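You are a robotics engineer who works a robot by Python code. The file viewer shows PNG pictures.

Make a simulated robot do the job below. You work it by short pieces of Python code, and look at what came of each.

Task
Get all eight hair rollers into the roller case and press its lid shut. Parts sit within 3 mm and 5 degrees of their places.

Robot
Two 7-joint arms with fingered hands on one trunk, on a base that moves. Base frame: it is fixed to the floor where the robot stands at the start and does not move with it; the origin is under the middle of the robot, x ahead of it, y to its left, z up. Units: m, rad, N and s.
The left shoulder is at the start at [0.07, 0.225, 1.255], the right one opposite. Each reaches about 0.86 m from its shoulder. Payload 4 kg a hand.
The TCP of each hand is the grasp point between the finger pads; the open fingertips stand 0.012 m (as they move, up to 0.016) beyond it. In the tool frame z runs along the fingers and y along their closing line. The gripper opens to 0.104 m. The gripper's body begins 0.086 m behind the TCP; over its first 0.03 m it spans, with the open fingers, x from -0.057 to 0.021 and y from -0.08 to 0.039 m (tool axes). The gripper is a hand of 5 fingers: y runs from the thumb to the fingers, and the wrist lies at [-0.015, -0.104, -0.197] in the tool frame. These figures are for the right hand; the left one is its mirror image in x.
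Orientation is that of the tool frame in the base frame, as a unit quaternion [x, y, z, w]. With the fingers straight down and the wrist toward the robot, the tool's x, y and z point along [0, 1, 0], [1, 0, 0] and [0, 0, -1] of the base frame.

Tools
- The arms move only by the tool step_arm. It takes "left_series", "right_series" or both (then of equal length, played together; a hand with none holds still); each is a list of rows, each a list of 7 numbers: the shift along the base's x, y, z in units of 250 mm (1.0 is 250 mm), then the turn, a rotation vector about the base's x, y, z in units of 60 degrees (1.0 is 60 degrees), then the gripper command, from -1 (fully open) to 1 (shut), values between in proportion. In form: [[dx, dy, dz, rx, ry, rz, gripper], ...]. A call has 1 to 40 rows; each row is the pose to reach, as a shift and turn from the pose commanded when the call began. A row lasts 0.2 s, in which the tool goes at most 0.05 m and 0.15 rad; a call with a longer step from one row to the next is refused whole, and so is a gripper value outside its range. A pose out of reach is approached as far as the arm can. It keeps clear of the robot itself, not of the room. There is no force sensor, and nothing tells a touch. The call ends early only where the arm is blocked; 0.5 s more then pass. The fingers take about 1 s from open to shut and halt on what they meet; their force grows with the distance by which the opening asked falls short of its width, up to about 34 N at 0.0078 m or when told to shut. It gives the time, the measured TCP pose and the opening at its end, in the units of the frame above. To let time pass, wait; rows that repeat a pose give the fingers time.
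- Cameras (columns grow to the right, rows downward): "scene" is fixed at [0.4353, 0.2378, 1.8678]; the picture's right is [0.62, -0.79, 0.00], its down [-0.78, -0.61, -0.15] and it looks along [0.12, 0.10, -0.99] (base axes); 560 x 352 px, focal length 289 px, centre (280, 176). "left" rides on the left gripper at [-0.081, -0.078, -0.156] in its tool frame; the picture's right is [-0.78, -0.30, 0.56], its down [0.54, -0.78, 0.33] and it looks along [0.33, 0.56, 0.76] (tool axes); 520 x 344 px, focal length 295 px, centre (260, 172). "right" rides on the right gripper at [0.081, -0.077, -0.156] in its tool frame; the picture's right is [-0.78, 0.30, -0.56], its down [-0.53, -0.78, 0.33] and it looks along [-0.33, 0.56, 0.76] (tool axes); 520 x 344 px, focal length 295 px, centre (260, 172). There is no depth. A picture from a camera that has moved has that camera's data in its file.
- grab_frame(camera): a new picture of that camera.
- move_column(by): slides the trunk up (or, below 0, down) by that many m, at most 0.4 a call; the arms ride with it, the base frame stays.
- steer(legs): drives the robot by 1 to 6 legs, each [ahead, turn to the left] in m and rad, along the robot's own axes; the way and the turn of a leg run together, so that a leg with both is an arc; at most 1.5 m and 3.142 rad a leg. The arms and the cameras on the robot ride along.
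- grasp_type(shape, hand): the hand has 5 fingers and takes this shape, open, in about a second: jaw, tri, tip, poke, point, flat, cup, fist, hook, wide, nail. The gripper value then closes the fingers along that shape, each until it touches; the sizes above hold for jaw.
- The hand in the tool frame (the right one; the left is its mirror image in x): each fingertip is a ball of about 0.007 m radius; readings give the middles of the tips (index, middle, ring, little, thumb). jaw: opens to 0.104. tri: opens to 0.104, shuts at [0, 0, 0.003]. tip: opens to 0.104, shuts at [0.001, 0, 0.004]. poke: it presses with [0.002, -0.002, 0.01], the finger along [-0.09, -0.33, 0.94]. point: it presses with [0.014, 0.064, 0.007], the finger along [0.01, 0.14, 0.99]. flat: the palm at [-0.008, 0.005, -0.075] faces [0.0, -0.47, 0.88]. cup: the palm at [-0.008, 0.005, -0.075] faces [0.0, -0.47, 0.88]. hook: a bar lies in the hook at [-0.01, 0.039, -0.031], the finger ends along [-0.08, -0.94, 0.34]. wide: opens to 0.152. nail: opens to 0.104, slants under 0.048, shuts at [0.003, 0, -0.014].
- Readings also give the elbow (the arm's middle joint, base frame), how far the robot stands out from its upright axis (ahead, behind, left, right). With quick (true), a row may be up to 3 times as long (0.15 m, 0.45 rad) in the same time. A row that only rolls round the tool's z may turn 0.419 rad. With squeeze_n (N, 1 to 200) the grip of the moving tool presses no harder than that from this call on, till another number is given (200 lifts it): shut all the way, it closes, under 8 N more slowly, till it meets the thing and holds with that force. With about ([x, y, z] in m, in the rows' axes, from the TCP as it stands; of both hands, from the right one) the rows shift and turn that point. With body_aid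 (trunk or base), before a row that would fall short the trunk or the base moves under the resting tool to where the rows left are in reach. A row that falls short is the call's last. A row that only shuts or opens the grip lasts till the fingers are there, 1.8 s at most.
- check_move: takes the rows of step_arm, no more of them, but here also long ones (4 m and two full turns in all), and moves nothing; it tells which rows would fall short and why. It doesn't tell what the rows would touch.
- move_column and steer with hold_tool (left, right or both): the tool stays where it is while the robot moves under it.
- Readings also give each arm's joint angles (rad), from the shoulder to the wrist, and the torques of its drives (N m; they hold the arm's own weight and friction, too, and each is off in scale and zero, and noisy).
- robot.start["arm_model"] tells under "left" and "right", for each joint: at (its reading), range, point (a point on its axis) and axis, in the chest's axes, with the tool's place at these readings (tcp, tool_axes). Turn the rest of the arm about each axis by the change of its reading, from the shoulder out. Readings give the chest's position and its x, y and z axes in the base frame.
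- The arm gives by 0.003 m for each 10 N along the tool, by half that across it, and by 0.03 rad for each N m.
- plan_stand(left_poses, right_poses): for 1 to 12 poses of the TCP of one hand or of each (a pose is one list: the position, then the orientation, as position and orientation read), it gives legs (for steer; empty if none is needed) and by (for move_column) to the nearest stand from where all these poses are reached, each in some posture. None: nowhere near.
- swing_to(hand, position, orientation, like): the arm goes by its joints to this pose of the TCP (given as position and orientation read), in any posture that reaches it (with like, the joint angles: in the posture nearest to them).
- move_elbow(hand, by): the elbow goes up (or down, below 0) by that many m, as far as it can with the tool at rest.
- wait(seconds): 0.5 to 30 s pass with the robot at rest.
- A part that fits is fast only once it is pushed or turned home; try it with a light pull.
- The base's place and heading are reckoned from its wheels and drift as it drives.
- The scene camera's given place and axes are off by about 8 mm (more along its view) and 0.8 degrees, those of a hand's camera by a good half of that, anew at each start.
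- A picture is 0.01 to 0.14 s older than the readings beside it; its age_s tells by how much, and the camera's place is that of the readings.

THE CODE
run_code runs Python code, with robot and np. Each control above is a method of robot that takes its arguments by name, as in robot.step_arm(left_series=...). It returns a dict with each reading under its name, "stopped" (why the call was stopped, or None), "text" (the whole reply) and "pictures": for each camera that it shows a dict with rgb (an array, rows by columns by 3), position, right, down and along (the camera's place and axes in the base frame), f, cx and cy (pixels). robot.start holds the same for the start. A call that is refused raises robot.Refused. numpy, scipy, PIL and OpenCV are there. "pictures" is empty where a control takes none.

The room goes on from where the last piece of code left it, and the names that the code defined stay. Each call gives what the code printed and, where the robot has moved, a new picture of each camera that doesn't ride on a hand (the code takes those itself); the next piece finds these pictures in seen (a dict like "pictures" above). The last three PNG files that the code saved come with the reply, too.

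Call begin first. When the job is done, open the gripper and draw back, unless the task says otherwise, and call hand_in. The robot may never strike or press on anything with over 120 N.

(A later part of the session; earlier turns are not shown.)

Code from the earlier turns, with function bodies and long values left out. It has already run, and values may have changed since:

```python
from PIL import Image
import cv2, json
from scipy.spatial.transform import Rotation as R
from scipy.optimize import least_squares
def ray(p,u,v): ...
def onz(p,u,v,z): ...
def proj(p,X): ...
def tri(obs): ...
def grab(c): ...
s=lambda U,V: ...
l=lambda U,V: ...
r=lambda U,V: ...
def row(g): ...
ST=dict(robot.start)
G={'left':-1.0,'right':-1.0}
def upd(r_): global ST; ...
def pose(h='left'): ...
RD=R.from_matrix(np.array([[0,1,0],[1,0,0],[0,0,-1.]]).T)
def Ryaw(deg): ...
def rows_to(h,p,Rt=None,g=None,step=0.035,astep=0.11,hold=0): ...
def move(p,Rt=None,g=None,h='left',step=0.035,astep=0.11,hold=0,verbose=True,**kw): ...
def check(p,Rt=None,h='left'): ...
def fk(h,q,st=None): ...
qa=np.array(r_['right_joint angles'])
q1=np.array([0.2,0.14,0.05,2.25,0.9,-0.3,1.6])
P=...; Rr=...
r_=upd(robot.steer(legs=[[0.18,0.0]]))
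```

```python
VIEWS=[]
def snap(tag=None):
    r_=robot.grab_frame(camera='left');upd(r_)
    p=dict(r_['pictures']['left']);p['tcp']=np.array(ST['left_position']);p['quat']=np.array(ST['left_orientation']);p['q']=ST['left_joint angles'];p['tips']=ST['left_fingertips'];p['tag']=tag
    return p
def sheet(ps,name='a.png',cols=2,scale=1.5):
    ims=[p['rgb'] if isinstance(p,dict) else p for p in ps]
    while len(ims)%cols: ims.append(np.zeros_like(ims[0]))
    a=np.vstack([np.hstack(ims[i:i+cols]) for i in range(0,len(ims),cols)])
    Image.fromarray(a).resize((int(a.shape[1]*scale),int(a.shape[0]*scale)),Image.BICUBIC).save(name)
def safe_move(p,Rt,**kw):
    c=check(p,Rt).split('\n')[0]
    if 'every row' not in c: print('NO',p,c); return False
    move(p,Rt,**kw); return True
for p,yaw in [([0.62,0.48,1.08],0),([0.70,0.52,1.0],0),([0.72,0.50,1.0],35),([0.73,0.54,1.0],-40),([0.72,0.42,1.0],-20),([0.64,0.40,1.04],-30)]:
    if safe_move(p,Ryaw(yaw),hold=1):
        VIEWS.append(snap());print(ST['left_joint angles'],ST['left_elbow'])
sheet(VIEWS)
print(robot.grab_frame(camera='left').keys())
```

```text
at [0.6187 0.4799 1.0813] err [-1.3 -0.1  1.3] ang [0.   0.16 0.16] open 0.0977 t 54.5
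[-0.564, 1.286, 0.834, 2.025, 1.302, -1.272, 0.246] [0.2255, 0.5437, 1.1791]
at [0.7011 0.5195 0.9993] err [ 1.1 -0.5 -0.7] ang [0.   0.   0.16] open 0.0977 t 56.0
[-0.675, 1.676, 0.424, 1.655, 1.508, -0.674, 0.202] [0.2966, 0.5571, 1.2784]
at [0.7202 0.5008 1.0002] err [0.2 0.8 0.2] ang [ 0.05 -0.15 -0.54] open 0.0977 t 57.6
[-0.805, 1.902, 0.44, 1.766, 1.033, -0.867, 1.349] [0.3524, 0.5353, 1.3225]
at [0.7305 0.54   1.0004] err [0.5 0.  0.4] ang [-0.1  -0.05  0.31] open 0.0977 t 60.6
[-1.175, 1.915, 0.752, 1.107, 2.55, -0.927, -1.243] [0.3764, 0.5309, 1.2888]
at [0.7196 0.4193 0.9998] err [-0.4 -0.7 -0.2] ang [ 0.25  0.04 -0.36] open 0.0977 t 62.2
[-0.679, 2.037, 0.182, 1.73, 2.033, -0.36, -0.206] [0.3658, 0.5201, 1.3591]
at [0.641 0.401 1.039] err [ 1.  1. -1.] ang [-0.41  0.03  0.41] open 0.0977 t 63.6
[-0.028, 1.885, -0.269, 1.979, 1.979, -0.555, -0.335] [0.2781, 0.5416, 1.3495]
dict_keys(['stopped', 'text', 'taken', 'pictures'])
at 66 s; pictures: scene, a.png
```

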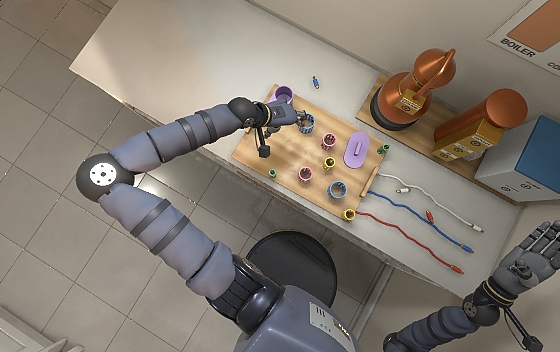

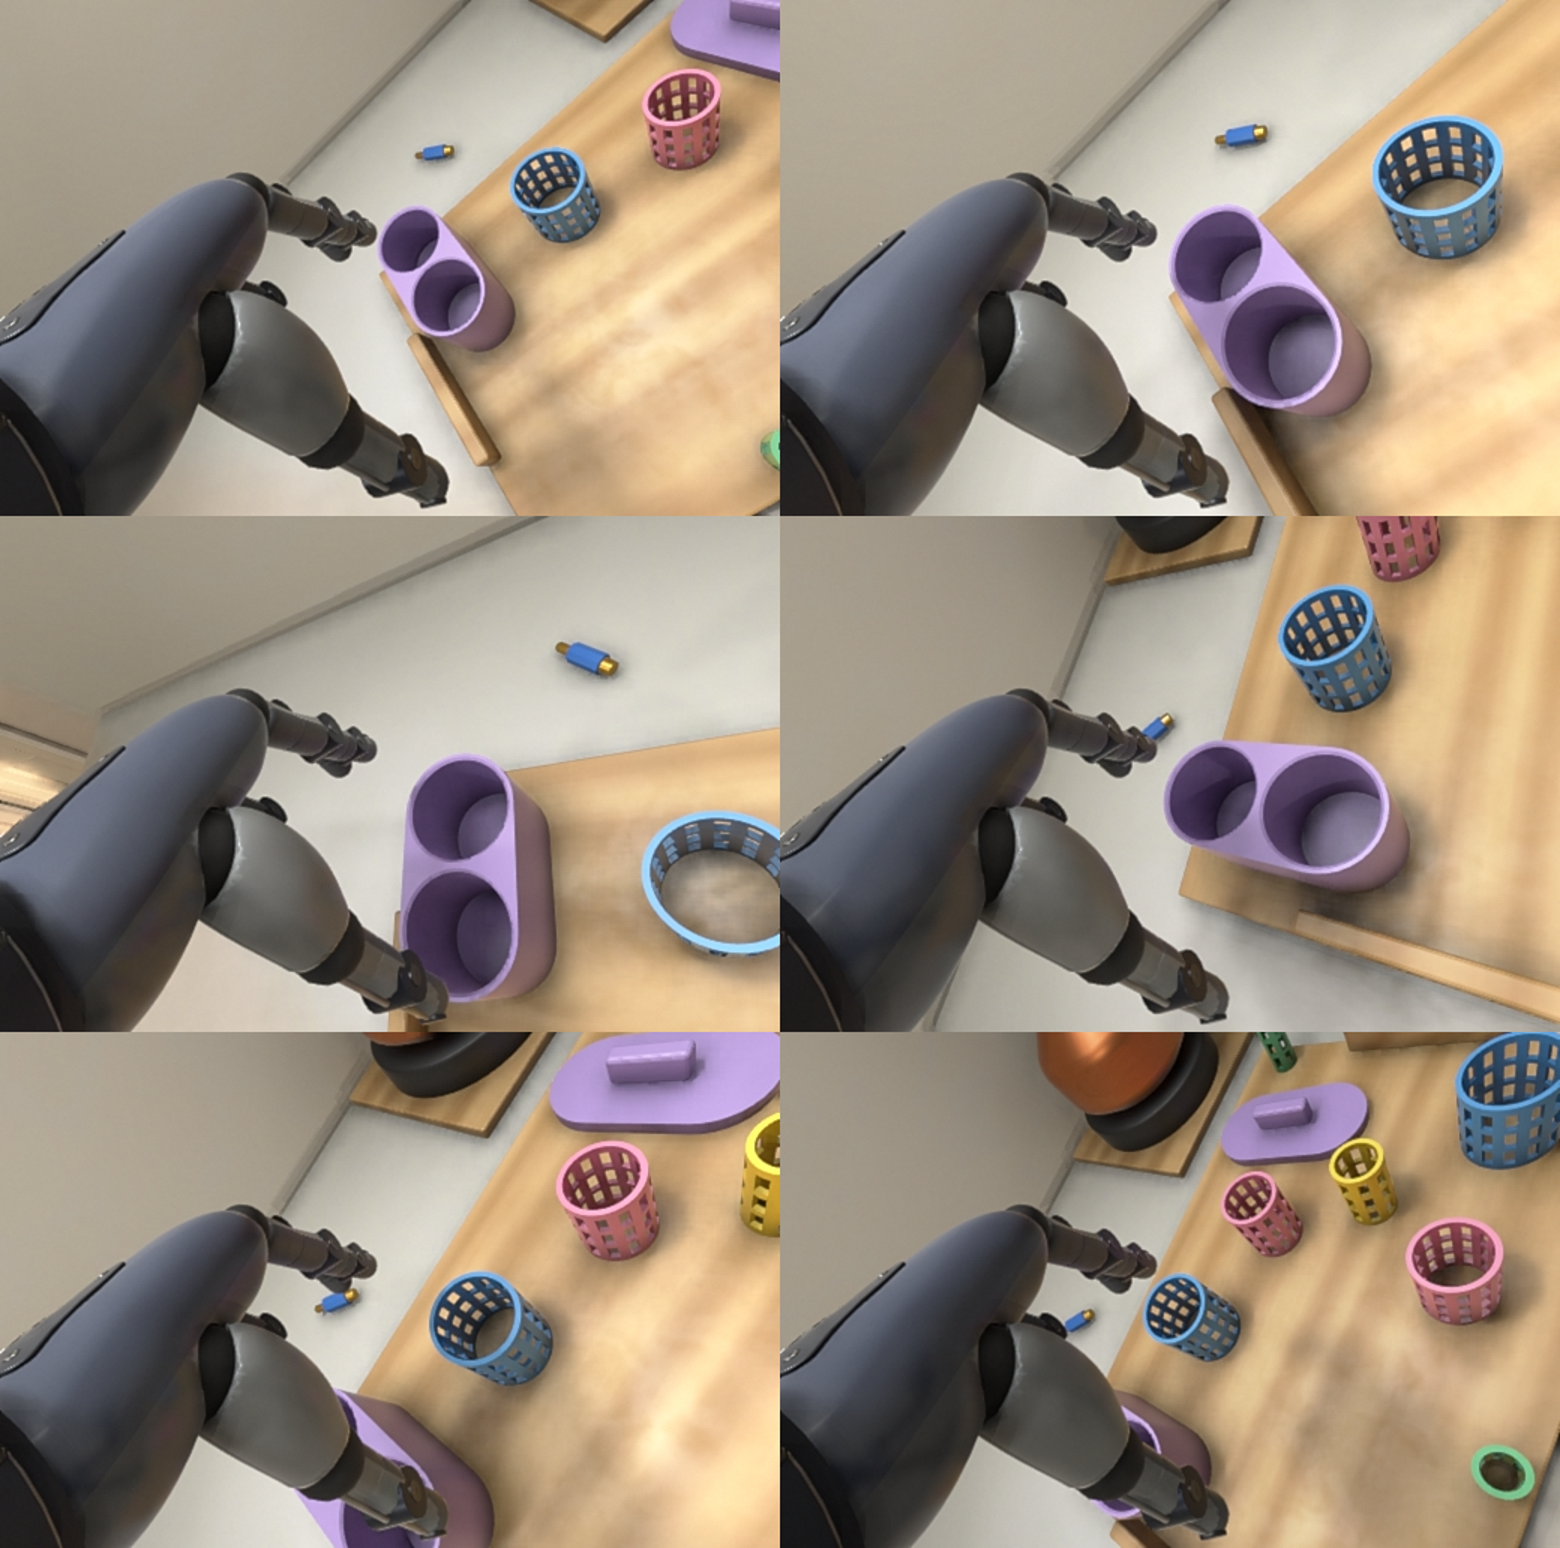

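```python
r_=upd(robot.move_elbow(hand='left',by=-0.2));print(ST['left_joint angles'],ST['left_elbow'],ST['left_position'])
# track commanded pose
CMD={'p':np.array(ST['left_position']),'R':R.from_quat(ST['left_orientation'])}
ERR=[]
def rows_to(h,p,Rt=None,g=None,step=0.035,astep=0.11,hold=0):
    p0,R0_=(CMD['p'],CMD['R']) if h=='left' else pose(h)
    if g is None: g=G[h]
    d=np.array(p)-p0; rv=np.zeros(3) if Rt is None else (Rt*R0_.inv()).as_rotvec()
    n=max(1,int(np.ceil(max(np.linalg.norm(d)/step,np.linalg.norm(rv)/astep))))
    rows=[[*(d*k/n/0.25),*(rv*k/n/np.radians(60)),g] for k in range(1,n+1)]
    rows+= [rows[-1]]*hold
    return [[float(x) for x in r] for r in rows]
def move(p,Rt=None,g=None,step=0.035,astep=0.11,hold=0,verbose=True,**kw):
    rows=rows_to('left',p,Rt,g,step,astep,hold)
    r_=upd(robot.step_arm(left_series=rows,**kw))
    if g is not None: G['left']=g
    pp,RR=pose('left')
    CMD['p']=np.array(p,float)
    if Rt is not None: CMD['R']=Rt
    e=(pp-CMD['p'])*1000; a=np.degrees((RR*CMD['R'].inv()).as_rotvec())
    if r_.get('stopped') or 'short' in r_['text'] or np.linalg.norm(e)>8:
        print('!!',r_['text'].split('\n')[-3:]); CMD['p']=pp;CMD['R']=RR
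    else: ERR.append(np.r_[e,a])
    if verbose: print('at',np.round(pp,4),'err',np.round(e,1),'ang',np.round(a,2),'open',r_['left_opening'],'t',r_['clock'])
    return r_
n0=len(VIEWS)
for p,yaw in [([0.56,0.40,1.02],-20),([0.60,0.30,1.01],-30),([0.60,0.18,1.01],-40),([0.60,0.12,1.01],-60),([0.70,0.22,1.0],-40),([0.78,0.19,1.0],-45)]:
    if safe_move(p,Ryaw(yaw),hold=1):
        VIEWS.append(snap());print(ST['left_joint angles'],ST['left_elbow'],ST['chest position'])
sheet(VIEWS[n0:])
```

```text
[1.405, 1.62, -1.442, 1.979, 1.693, -0.899, -0.206] [0.2593, 0.556, 1.2477] [0.64, 0.4009, 1.0375]
at [0.5609 0.3993 1.0214] err [ 0.9 -0.7  1.4] ang [ 0.25  0.04 -0.11] open 0.0977 t 72.4
[1.333, 1.887, -1.477, 2.269, 1.51, -0.778, 0.049] [0.1725, 0.5454, 1.2671] [0.1894, 0.0002, 1.2453]
at [0.599  0.2987 1.011 ] err [-1.  -1.3  1. ] ang [ 0.3   0.17 -0.16] open 0.0977 t 73.8
[1.293, 1.571, -1.429, 2.304, 1.311, -0.848, 0.279] [0.2777, 0.5554, 1.2409] [0.1869, 0.0011, 1.2444]
at [0.6018 0.1788 1.0122] err [ 1.8 -1.2  2.2] ang [ 0.2  -0.16 -0.05] open 0.0977 t 75.3
[1.335, 1.229, -1.452, 2.372, 1.127, -0.984, 0.536] [0.3851, 0.5273, 1.2193] [0.1872, 0.0012, 1.2447]
at [0.5995 0.1206 1.0125] err [-0.5  0.6  2.5] ang [ 0.01 -0.47 -0.34] open 0.0977 t 76.8
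[1.408, 1.047, -1.52, 2.274, 1.316, -0.92, 0.215] [0.4371, 0.5016, 1.2174] [0.1871, 0.0011, 1.2447]
at [0.7004 0.2195 1.0027] err [ 0.4 -0.5  2.7] ang [0.16 0.2  0.05] open 0.0977 t 78.4
[1.377, 1.136, -1.482, 1.986, 1.347, -0.89, 0.19] [0.4092, 0.5187, 1.2164] [0.1871, 0.0004, 1.244]
at [0.7801 0.1893 1.0016] err [ 0.1 -0.7  1.6] ang [ 0.32  0.13 -0.23] open 0.0977 t 79.7
[1.384, 0.885, -1.445, 1.639, 1.485, -0.922, -0.058] [0.4763, 0.4676, 1.2082] [0.1867, 0.0008, 1.244]
at 80 s; pictures: scene, a.png
```

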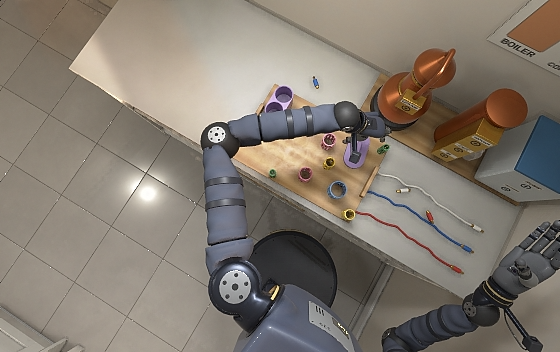

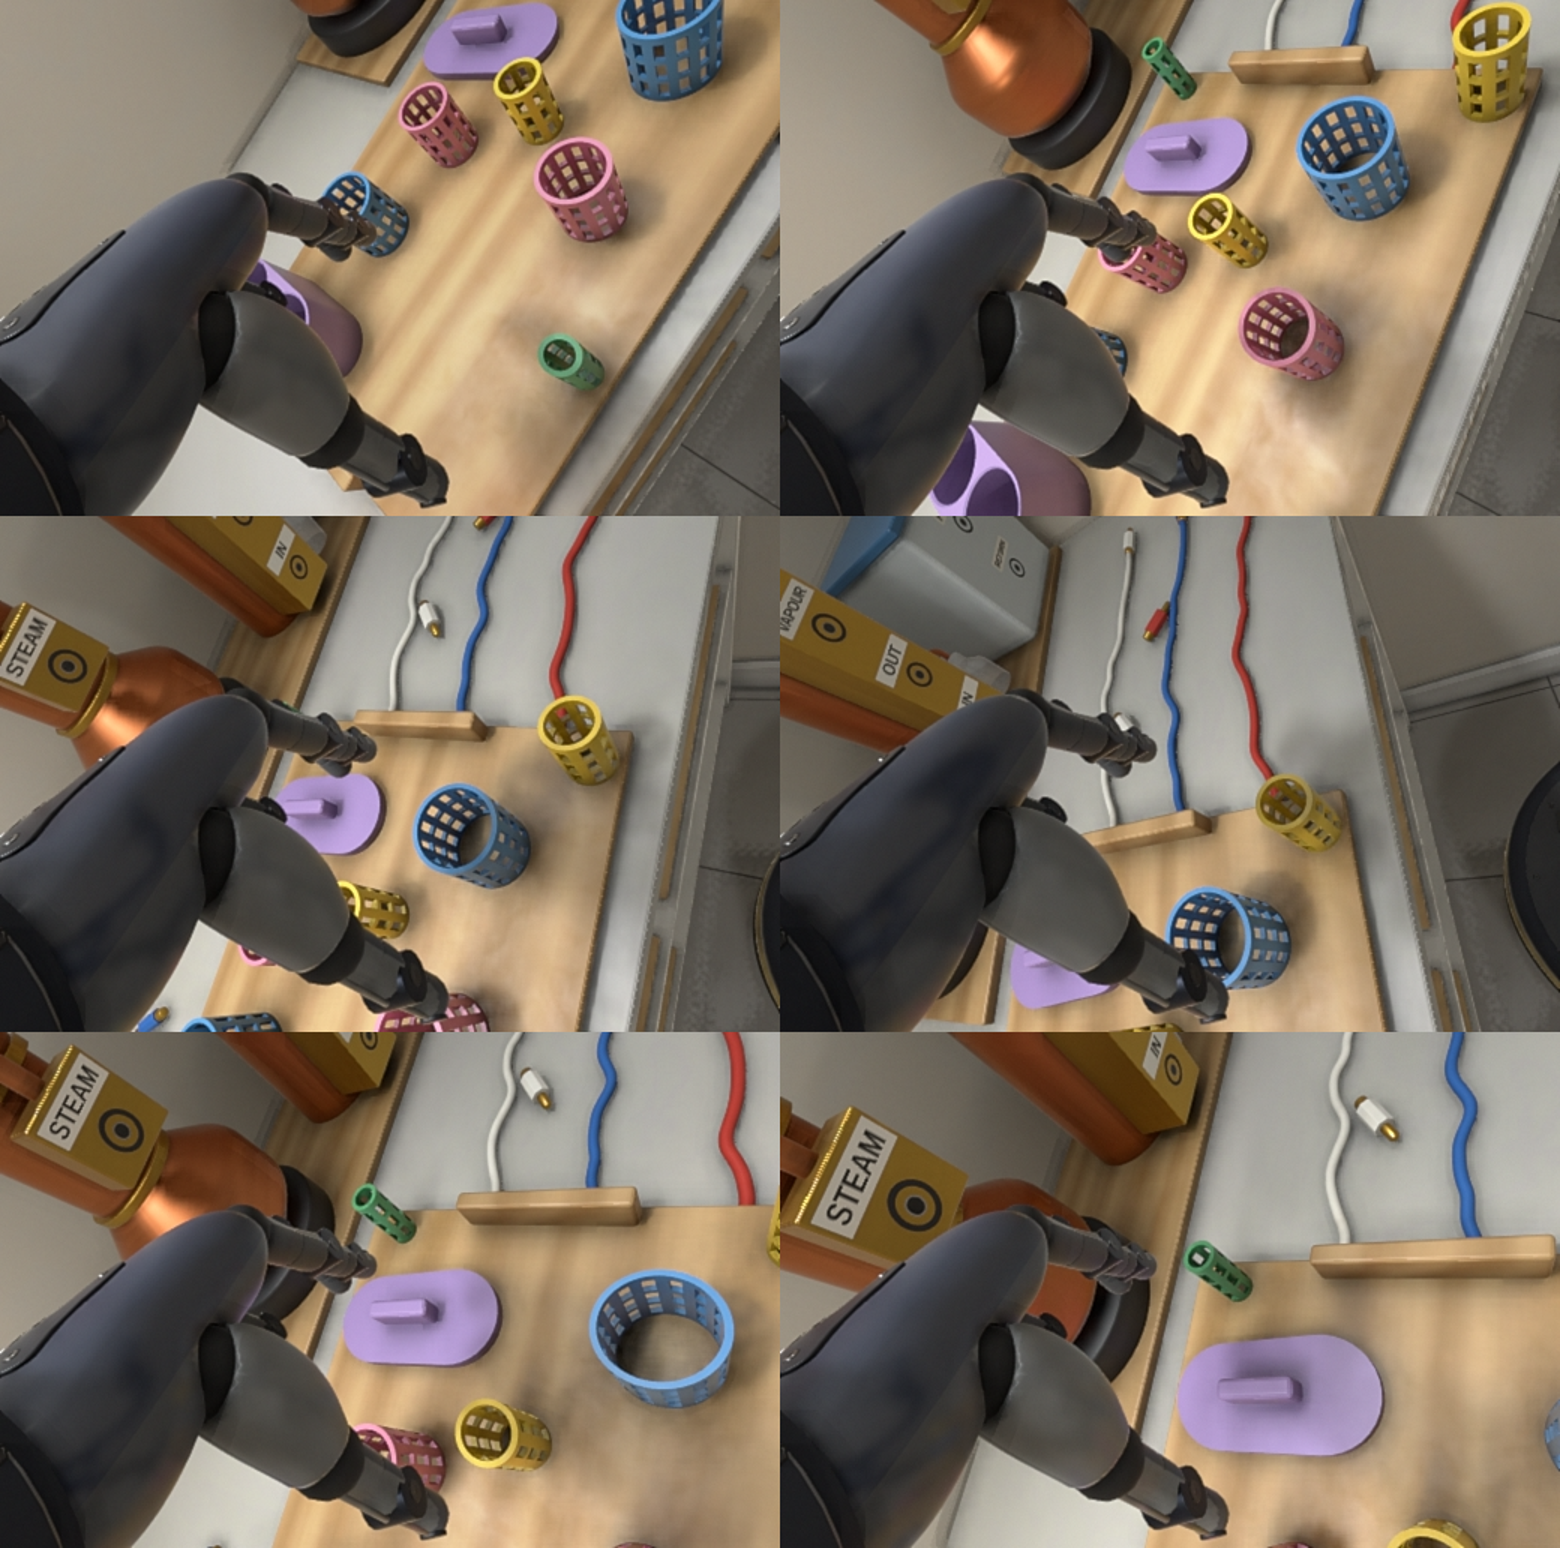

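```python
from scipy.ndimage import map_coordinates, gaussian_filter
raw={0:dict(wellB=(410,240),wellF=(448,297),blueB=(548,179),pinkB=(681,98)),
1:dict(wellB=(1218,256),wellF=(1281,345),blueB=(1438,166)),
2:dict(wellB=(458,810),wellF=(459,935)),
3:dict(wellB=(1213,793),wellF=(1322,810),blueB=(1328,626)),
4:dict(blueB=(476,1320),pinkB=(602,1180)),
5:dict(blueB=(1177,1309),pinkB=(1250,1199),yelM=(1356,1160),pinkF=(1454,1254),grF=(1502,1472)),
6:dict(pinkB=(424,107),yelM=(518,80),pinkF=(574,173),grF=(560,356)),
7:dict(grB=(1157,52),blueF=(1346,143),yelM=(1213,217),pinkF=(1277,327),yelF=(1491,31)),
8:dict(blueF=(458,830),yelF=(571,726)),
9:dict(yelF=(1284,802),blueF=(1210,936)),
10:dict(grB=(367,1198),blueF=(662,1328),yelM=(486,1433)),
11:dict(grB=(1202,1257))}
OBS={i:{n:((u%780)/1.5,(v%516)/1.5) for n,(u,v) in d.items()} for i,d in raw.items()}
names=['wellB','wellF','blueB','blueF','pinkB','pinkF','yelM','yelF','grF','grB']
C={}
for n in names:
    X,e=tri([(VIEWS[i],*OBS[i][n]) for i in OBS if n in OBS[i]]);C[n]=X;print(n,np.round(X,4),e)
def camR(p):
    M=np.array([p['right'],p['down'],p['along']]).T
    return R.from_matrix(M)
# nominal camera in tool frame
for p in VIEWS:
    Rt=R.from_quat(p['quat']);print(np.round(Rt.inv().apply(p['position']-p['tcp']),4),np.round((Rt.inv()*camR(p)).as_rotvec(),4),np.round((fk('left',p['q'])[0]-p['tcp'])*1000,1))
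```

```text
wellB [0.7574 0.5031 0.9466] [array([-0.2, -0.5]), array([ 0.7, -1.4]), array([-1.4, -0.7]), array([2. , 1.2])]
wellF [0.6949 0.493  0.9449] [array([-0.2, -1.6]), array([ 0.9, -2. ]), array([-2.2, -1.5]), array([4.7, 2.4])]
blueB [0.7412 0.3847 0.9316] [array([ 1.2, -0.9]), array([ 1.8, -3.4]), array([0.5, 1.6]), array([-0.1,  0.7]), array([-0.9,  1.8])]
blueF [0.6265 0.1535 0.9236] [array([ 1.3, -2.2]), array([ 0.8, -2.1]), array([1.6, 3.6]), array([-3.6,  0.9])]
pinkB [0.7398 0.2836 0.928 ] [array([ 1.5, -2.2]), array([-0.2,  0.7]), array([-0.3,  1.9]), array([ 0.1, -0.3])]
pinkF [0.5979 0.2737 0.9297] [array([-0.8,  2.2]), array([-0.5, -2.6]), array([1.5, 0.6])]
yelM [0.6822 0.2328 0.9265] [array([-0.9,  2.2]), array([ 0. , -2.3]), array([ 0.6, -0.1]), array([0.5, 0.3])]
yelF [0.5863 0.0725 0.9229] [array([0. , 0.6]), array([ 0.1, -3.3]), array([0.7, 2.6])]
grF [0.5315 0.3625 0.9295] [array([-0.4,  1.6]), array([ 0.6, -1.3])]
grB [0.847  0.1132 0.9212] [array([ 0.9, -1.5]), array([0.6, 0.3]), array([-1.7,  1.8])]
[-0.0804 -0.077  -0.1552] [-0.6721 -0.6736 -2.5062] [  0.3  -1.1 -10.7]
[-0.0787 -0.0791 -0.1569] [-0.6737 -0.6712 -2.5069] [-0.3 -0.1 -8.6]
[-0.0808 -0.077  -0.1558] [-0.6682 -0.677  -2.5088] [ -0.1   0.5 -10. ]
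[-0.0809 -0.0785 -0.1549] [-0.6748 -0.6734 -2.5041] [ -0.7  -0.7 -12.8]
[-0.0814 -0.0779 -0.1542] [-0.6795 -0.6698 -2.5075] [ -1.    0.  -10.1]
[-0.0822 -0.0782 -0.1572] [-0.674  -0.6694 -2.5049] [-1.5 -0.2 -9.8]
[-0.0803 -0.079  -0.1551] [-0.6732 -0.6725 -2.5081] [-2.  -0.1  0.4]
[-0.0793 -0.0782 -0.1568] [-0.6747 -0.6728 -2.5078] [ 0.   0.7 -0.5]
[-0.08   -0.0783 -0.1547] [-0.6752 -0.6689 -2.5091] [-1.4  1.  -1. ]
[-0.0808 -0.0757 -0.1553] [-0.6724 -0.6688 -2.5068] [-0.1 -1.1 -1.5]
[-0.0803 -0.078  -0.1543] [-0.6746 -0.6724 -2.5065] [-0.7  0.6 -1.3]
[-0.0803 -0.0771 -0.1559] [-0.6703 -0.6711 -2.5076] [-0.4  0.7 -0.4]
at 80 s; pictures: none, as the robot has not moved
```

```python
HE=np.zeros(6)
def corr(p,he=None,dv=None):
    he=HE if he is None else he
    Rc=camR(p);o=np.array(p['position'])+Rc.apply(he[:3]);Rc=Rc*R.from_rotvec(he[3:])
    if dv is not None:
        piv=p['tcp'];Rv=R.from_rotvec(dv[3:]);o=piv+Rv.apply(o-piv)+dv[:3];Rc=Rv*Rc
    M=Rc.as_matrix();q=dict(p);q.update(position=o,right=M[:,0],down=M[:,1],along=M[:,2]);return q
def circ(c,r,n=72,ax=None):
    t=np.linspace(0,2*np.pi,n,endpoint=False);P=np.c_[np.cos(t),np.sin(t),0*t]*r
    if ax is not None: P=ax.apply(P)
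    return P+c
def samp(img,uv):
    return np.stack([map_coordinates(img[...,k],[uv[...,1]-0.5,uv[...,0]-0.5],order=1,mode='nearest') for k in range(3)],-1)
def fimg(p):
    if 'fi' not in p: p['fi']=cv2.GaussianBlur(p['rgb'].astype(np.float32),(0,0),0.5)
    return p['fi']
def edges(p,uv,uvm,win=2.5,thr=6):
    # uv: predicted edge; uvm: points on the rim face next to it. edge = steepest fall of likeness to the rim colour
    img=fimg(p);t=np.roll(uv,-1,0)-np.roll(uv,1,0);nn=np.c_[t[:,1],-t[:,0]];nn/=np.linalg.norm(nn,axis=1)[:,None]
    nn*=np.sign(((uv-uvm)*nn).sum(1))[:,None]
    col=np.median(samp(img,uvm),0)
    s=np.arange(-win-1,win+1.01,0.25);pr=samp(img,uv[:,None]+nn[:,None]*s[None,:,None])
    d=np.linalg.norm(pr-col,axis=-1);g=(d[:,4:]-d[:,:-4]);ss=s[2:-2]
    out=[]
    for i in range(len(uv)):
        k=np.argmax(g[i])
        if k<2 or k>len(ss)-3 or g[i,k]<thr*2: continue
        if d[i,:k+3].min()>45: continue
        w=np.clip(g[i]-0.6*g[i,k],0,None)*(abs(ss-ss[k])<1.3);e=uv[i]+nn[i]*(w@ss/w.sum())
        if 1<e[0]<p['rgb'].shape[1]-1 and 1<e[1]<p['rgb'].shape[0]-1: out.append(e)
    return np.array(out).reshape(-1,2)
def cres(p,e,c,r,ax=None):
    # pixel distance of points e from the projected circle
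    M=np.array([p['right'],p['down'],p['along']]);A=np.eye(3) if ax is None else ax.as_matrix()
    K=np.array([[p['f'],0,p['cx']],[0,p['f'],p['cy']],[0,0,1]])
    H=K@M@np.c_[A[:,0],A[:,1],np.array(c)-p['position']];Hi=np.linalg.inv(H)
    def rad(e):
        w=np.c_[e,np.ones(len(e))]@Hi.T;return np.hypot(w[:,0],w[:,1])/abs(w[:,2])
    f=rad(e);gx=(rad(e+[.05,0])-f)/.05;gy=(rad(e+[0,.05])-f)/.05
    return (f-r)/np.hypot(gx,gy)
RAD=dict(well=[0.0285,0.0315],blue=[0.0235,0.0265],pink=[0.0175,0.0205],yel=[0.012,0.015],gr=[0.0065,0.0095])
kind=lambda n:n[:-1]
def overlay(p,circs,pts=[],box=None,sc=5):
    if box is None:
        uv=np.vstack([proj(p,c) for c in circs]);m=uv.mean(0);h=max(np.ptp(uv,axis=0).max()/2+6,20);box=(int(m[0]-h),int(m[1]-h),int(m[0]-h)+int(2*h),int(m[1]-h)+int(2*h));sc=300/int(2*h)
    im=np.array(Image.fromarray(p['rgb']).crop(box).resize((int(round((box[2]-box[0])*sc)),int(round((box[3]-box[1])*sc))),Image.BICUBIC))
    for c in circs:
        for u in (proj(p,c)-box[:2])*sc: cv2.circle(im,(int(u[0]*16-8),int(u[1]*16-8)),14,(255,0,0),-1,cv2.LINE_AA,4)
    for e in pts:
        for u in (e-box[:2])*sc: cv2.circle(im,(int(u[0]*16-8),int(u[1]*16-8)),14,(0,255,0),-1,cv2.LINE_AA,4)
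    return im
DV=np.zeros((len(VIEWS),6))
def ba0(x):
    he=x[:6];dv=x[6:6+72].reshape(12,6);P=x[78:].reshape(-1,3);res=[he[:3]/0.005,he[3:]/0.008,(dv[:,:3]/0.0008).ravel(),(dv[:,3:]/0.003).ravel()]
    for i in OBS:
        q=corr(VIEWS[i],he,dv[i])
        for n,uv in OBS[i].items(): res.append((proj(q,P[names.index(n)])[0]-uv)/0.8)
    return np.concatenate(res)
o=least_squares(ba0,np.r_[np.zeros(78),np.array([C[n] for n in names]).ravel()])
HE=o.x[:6];DV=o.x[6:78].reshape(12,6);print(HE,o.cost)
for n,X in zip(names,o.x[78:].reshape(-1,3)): C[n]=X;print(n,np.round(X,4))
tiles=[]
for i in OBS:
    q=corr(VIEWS[i],HE,DV[i])
    for n in OBS[i]: tiles.append(overlay(q,[circ(C[n],r,36) for r in RAD[kind(n)]]))
sheet(tiles,cols=6,scale=0.9)
```

```text
[ 0.0066249   0.00102269 -0.00573352  0.00693385  0.0019169  -0.00051391] 16.852429721888207
wellB [0.7597 0.4988 0.9359]
wellF [0.6938 0.4882 0.9345]
blueB [0.7359 0.378  0.9302]
blueF [0.6153 0.1516 0.9294]
pinkB [0.7313 0.2781 0.9316]
pinkF [0.5899 0.2688 0.9314]
yelM [0.6719 0.2289 0.9313]
yelF [0.5729 0.0751 0.9348]
grF [0.5243 0.3578 0.9322]
grB [0.8336 0.1109 0.9266]
at 80 s; pictures: a.png
```

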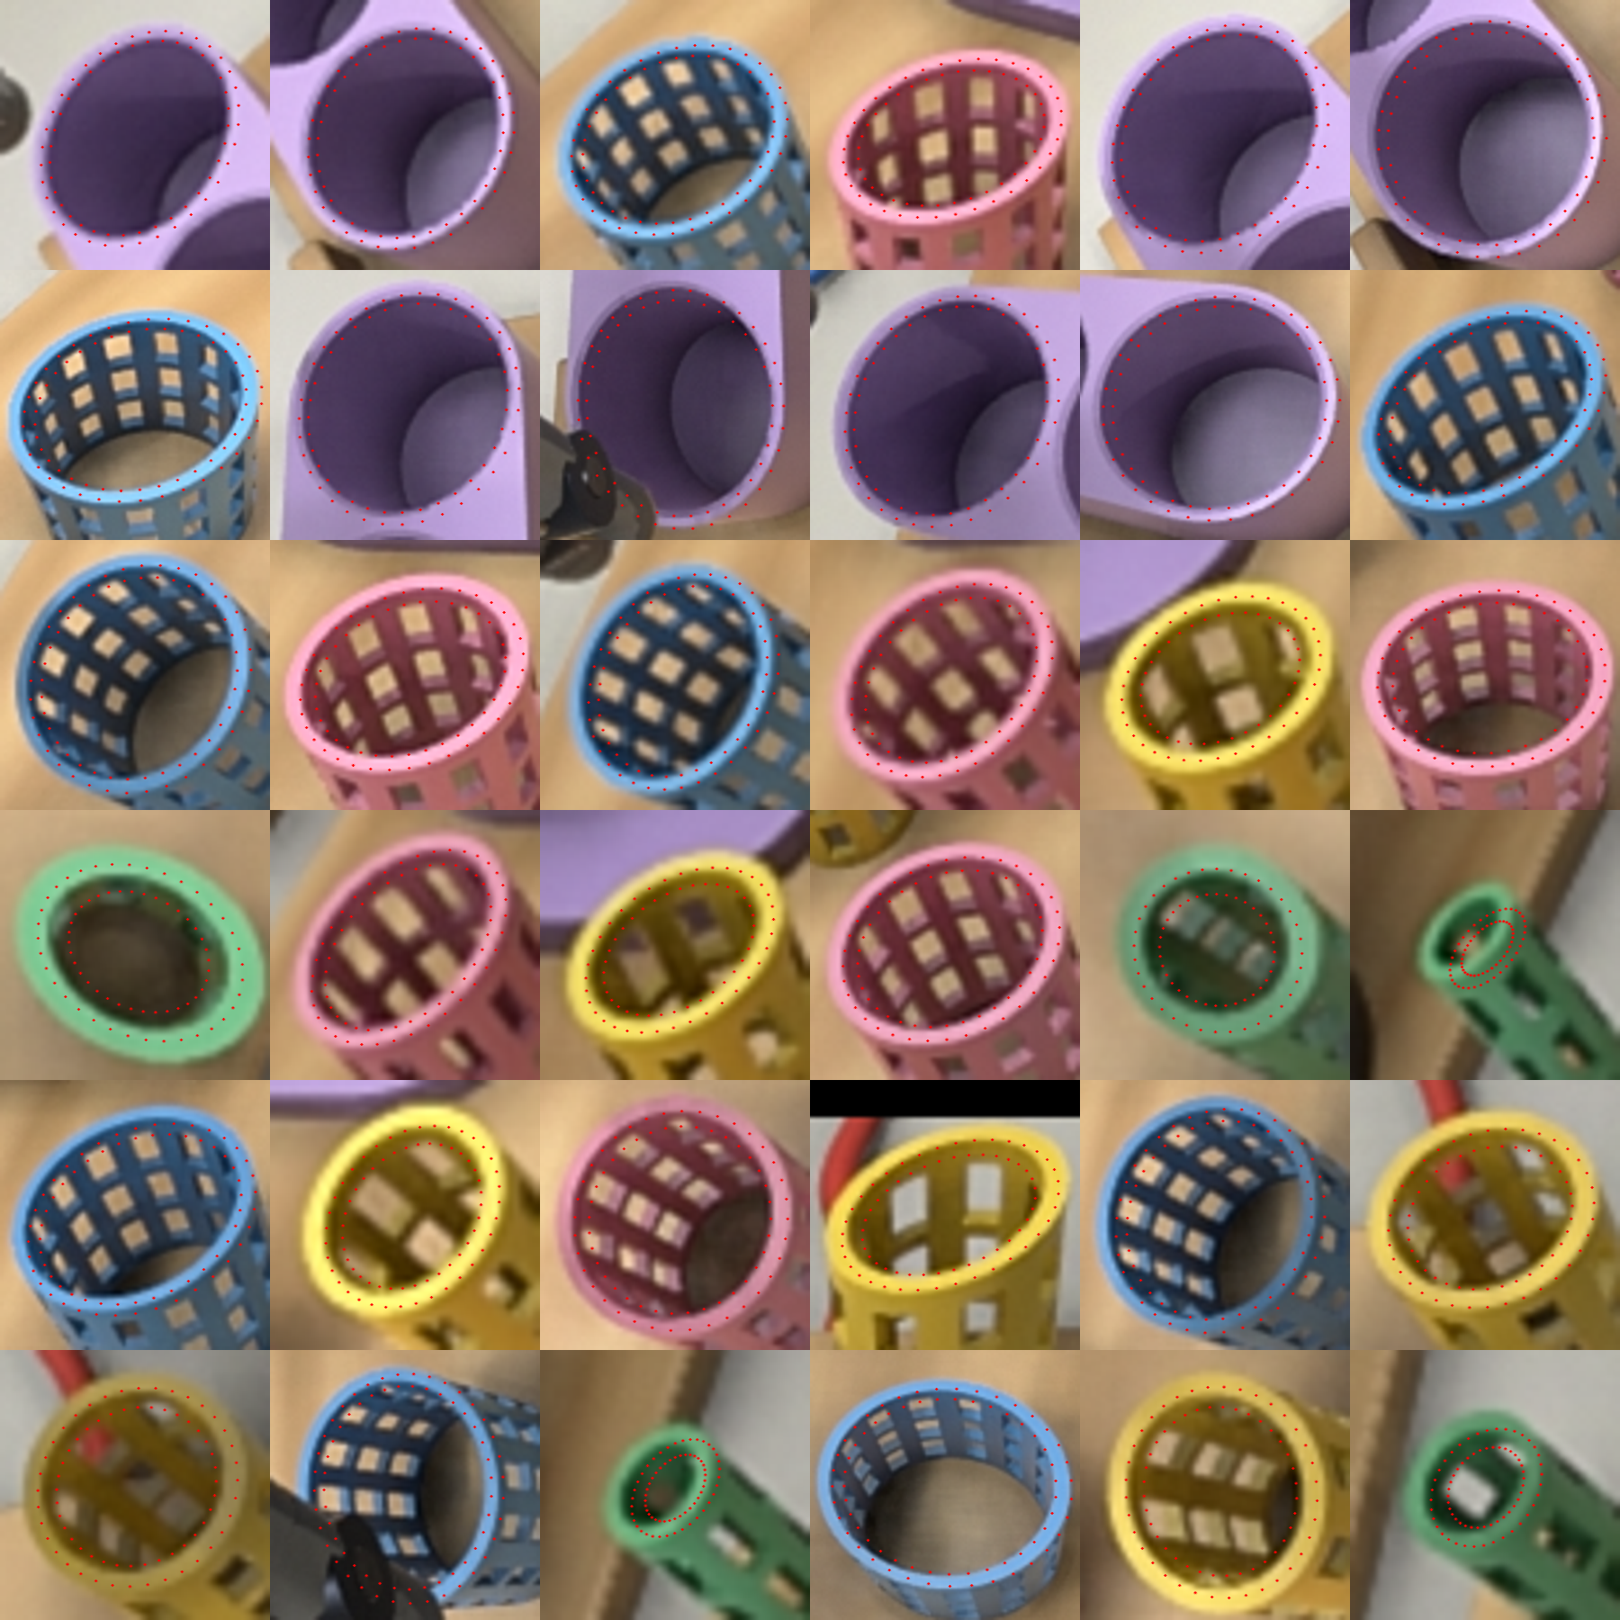

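```python
RAD=dict(well=[0.0305,0.033],blue=[0.0245,0.0275],pink=[0.0192,0.0222],yel=[0.0138,0.0168],gr=[0.0084,0.0114])
kinds=['well','blue','pink','yel','gr']
def meas(q,n,c,win,ax=None,k=None,N=60):
    k=k or kind(n);ri,ro=RAD[k];um=proj(q,circ(c,(ri+ro)/2,N,ax))
    ei=edges(q,proj(q,circ(c,ri,N,ax)),um,win)
    eo=edges(q,proj(q,circ(c,ro,N,ax)),um,win) if k!='well' else np.zeros((0,2))
    return ei,eo
C['grB']=C['grB']+[-0.004,0,0.005]
for it,win in enumerate([2.5,2.0,1.5,1.5]):
    E={}
    for i in OBS:
        q=corr(VIEWS[i],HE,DV[i]);fimg(VIEWS[i])
        for n in OBS[i]:
            c=C[n]
            if it==0 and kind(n)=='gr': c=onz(q,*OBS[i][n],c[2])
            E[i,n]=meas(q,n,c,win)
    def unpack(x):
        P=x[78:98].reshape(-1,2);zc,zr=x[98:100];rr=x[100:110].reshape(5,2)
        return x[:6],x[6:78].reshape(12,6),{n:np.r_[P[j],zc if n[:4]=='well' else zr] for j,n in enumerate(names)},dict(zip(kinds,rr))
    def ba1(x):
        he,dv,CC,rr=unpack(x);res=[he[:3]/0.005,he[3:]/0.008,(dv[:,:3]/0.0008).ravel(),(dv[:,3:]/0.003).ravel(),[(rr['well'][1]-rr['well'][0]-0.0025)/0.001]]
        for i in OBS:
            q=corr(VIEWS[i],he,dv[i])
            for n in OBS[i]:
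                for e,r in zip(E[i,n],rr[kind(n)]):
                    if len(e):
                        d=cres(q,e,CC[n],r);res.append(np.sign(d)*np.sqrt(np.log1p((d/0.4)**2))*0.4/1.0)
        return np.concatenate(res)
    x0=np.r_[HE,DV.ravel(),np.array([C[n][:2] for n in names]).ravel(),C['wellF'][2],C['pinkF'][2],np.array([RAD[k] for k in kinds]).ravel()]
    o=least_squares(ba1,x0,x_scale=0.001,max_nfev=15)
    HE,DV,C,RAD=unpack(o.x);print(it,np.round(HE,4),o.cost,len(o.fun))
for n in names: print(n,np.round(C[n],4))
print({k:np.round(v*1000,2) for k,v in RAD.items()});print(np.round(DV*1000,1))
J=o.jac;sd=np.sqrt(np.diag(np.linalg.inv(J.T@J)));print(np.round(sd[:6]*1000,2),np.round(sd[78:]*1000,2))
tiles=[]
for i in OBS:
    q=corr(VIEWS[i],HE,DV[i])
    for n in OBS[i]: tiles.append(overlay(q,[circ(C[n],r,36) for r in RAD[kind(n)]]))
sheet(tiles,cols=6,scale=0.9)
```

```text
0 [ 0.006   0.0014 -0.0051  0.0075  0.0017 -0.0007] 296.4159460943308 3415
1 [ 0.0057  0.0017 -0.005   0.0072  0.0033 -0.0028] 175.78059338628296 3472
2 [ 0.0061  0.0019 -0.0055  0.0088  0.0028 -0.004 ] 98.94112511537718 3427
3 [ 0.0061  0.0018 -0.0055  0.0084  0.0034 -0.0035] 90.09946432246502 3482
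wellB [0.76   0.4992 0.9376]
wellF [0.6924 0.4879 0.9376]
blueB [0.7376 0.3793 0.9324]
blueF [0.6138 0.1526 0.9324]
pinkB [0.7334 0.2783 0.9324]
pinkF [0.591  0.2691 0.9324]
yelM [0.6723 0.2294 0.9324]
yelF [0.5751 0.0732 0.9324]
grF [0.5245 0.3576 0.9324]
grB [0.8321 0.1134 0.9324]
{'well': array([29.4, 31.9]), 'blue': array([24.7 , 28.16]), 'pink': array([19.21, 22.64]), 'yel': array([13.72, 17.1 ]), 'gr': array([ 8.16, 11.59])}
[[-0.3 -0.2  0.1 -0.3 -0.3  0.7]
 [ 0.8 -1.2 -0.2 -0.7 -0.4 -1. ]
 [-0.6  0.5  0.1  0.3  0.7 -0.1]
 [ 0.2  0.3  0.2  0.1 -0.2  0. ]
 [ 0.1  0.3  0.5 -0.7 -0.7 -0. ]
 [ 0.3  0.6 -0.6  0.8  0.   1.8]
 [ 0.2 -0.1  0.6 -1.3 -1.1 -0.1]
 [-0.3 -0.7 -1.1  0.8  0.6 -1.2]
 [-0.5 -0.8  0.4 -1.4  0.4 -0.3]
 [-0.1  0.2 -0.1  0.5  0.1 -0.3]
 [-0.1 -0.   0.  -0.1  0.1 -0.9]
 [ 0.2  1.  -0.   0.9 -0.4  1. ]]
[2.87 1.85 3.85 2.3  2.29 2.08] [0.91 0.91 0.81 0.85 0.95 0.88 0.93 0.9  0.99 0.91 0.83 0.78 0.94 0.86
 1.   0.99 0.75 0.74 1.34 1.18 5.06 5.02 0.14 1.01 0.08 0.09 0.07 0.07
 0.06 0.07 0.07 0.07]
at 80 s; pictures: a.png
```

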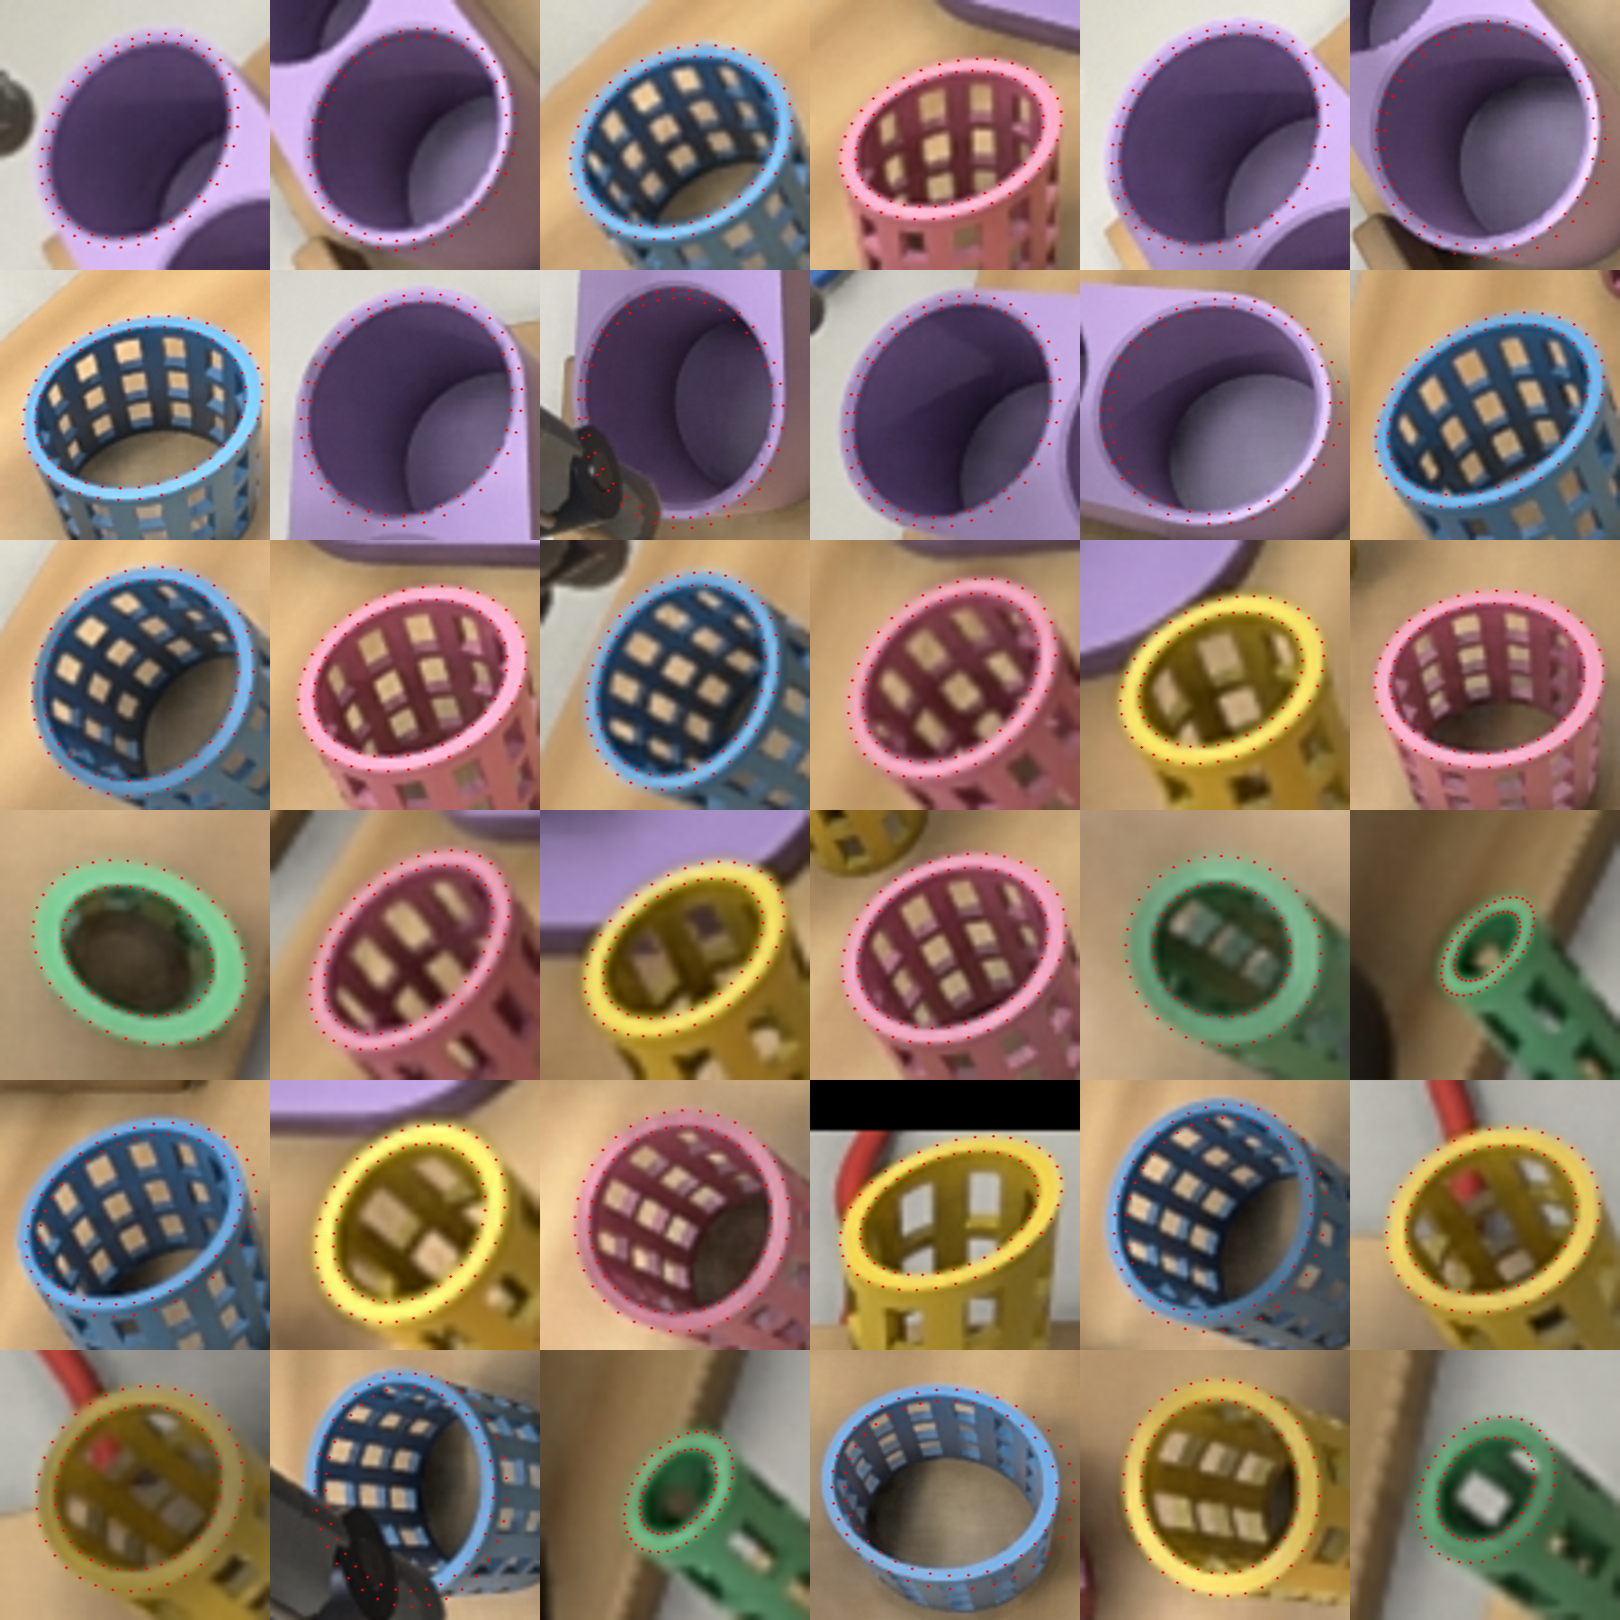

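```python
n0=len(VIEWS)
def Rt(yaw,rx=0,ry=0): return R.from_rotvec(np.radians([rx,ry,0]))*Ryaw(yaw)
for p,Rr in [([0.66,0.36,1.03],Rt(-20,0,-25)),([0.68,0.44,1.02],Rt(0,-25,0)),([0.70,0.47,1.02],Rt(-15,0,22)),([0.69,0.52,1.02],Rt(-25,22,0)),([0.70,0.50,1.02],Rt(20,0,0))]:
    if safe_move(p,Rr,hold=1):
        VIEWS.append(snap());print(ST['left_joint angles'],ST['left_elbow'],ST['chest position'])
ims=[]
for p in VIEWS[n0:]:
    q=corr(p);ims.append(overlay(q,[circ(C[n],RAD[kind(n)][0],36) for n in names if (C[n]-q['position'])@q['along']>0.08],box=(0,0,520,344),sc=1.5))
sheet(ims,scale=1)
```

```text
at [0.6606 0.359  1.0322] err [ 0.6 -1.   2.2] ang [ 0.42  0.04 -0.02] open 0.0977 t 83.7
[1.223, 1.712, -1.529, 2.271, 0.56, -0.401, 0.806] [0.2324, 0.5576, 1.2531] [0.1884, -0.0005, 1.2451]
at [0.681  0.4384 1.0226] err [ 1.  -1.6  2.6] ang [ 0.5   0.21 -0.54] open 0.0977 t 85.7
[1.152, 1.587, -1.311, 1.717, 1.948, -0.733, 0.066] [0.2726, 0.5552, 1.2445] [0.1879, 0.0006, 1.2453]
at [0.6993 0.4712 1.0224] err [-0.7  1.2  2.4] ang [ 0.18  0.1  -0.1 ] open 0.0977 t 87.6
[1.325, 1.253, -1.251, 1.407, 1.604, -1.382, -0.105] [0.3745, 0.5332, 1.2205] [0.1875, 0.0008, 1.2453]
at [0.69   0.5195 1.0219] err [ 0.  -0.5  1.9] ang [ 0.43  0.31 -0.51] open 0.0977 t 89.0
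[1.236, 1.501, -1.271, 1.749, 1.312, -1.007, -0.25] [0.2953, 0.5505, 1.2345] [0.1876, 0.0006, 1.2453]
at [0.7012 0.5    1.0219] err [1.2 0.  1.9] ang [-0.19  0.13 -0.21] open 0.0977 t 91.0
[1.182, 1.503, -1.239, 1.815, 1.094, -1.028, 0.785] [0.2989, 0.5527, 1.2384] [0.1881, 0.0007, 1.2453]
at 91 s; pictures: scene, a.png
```

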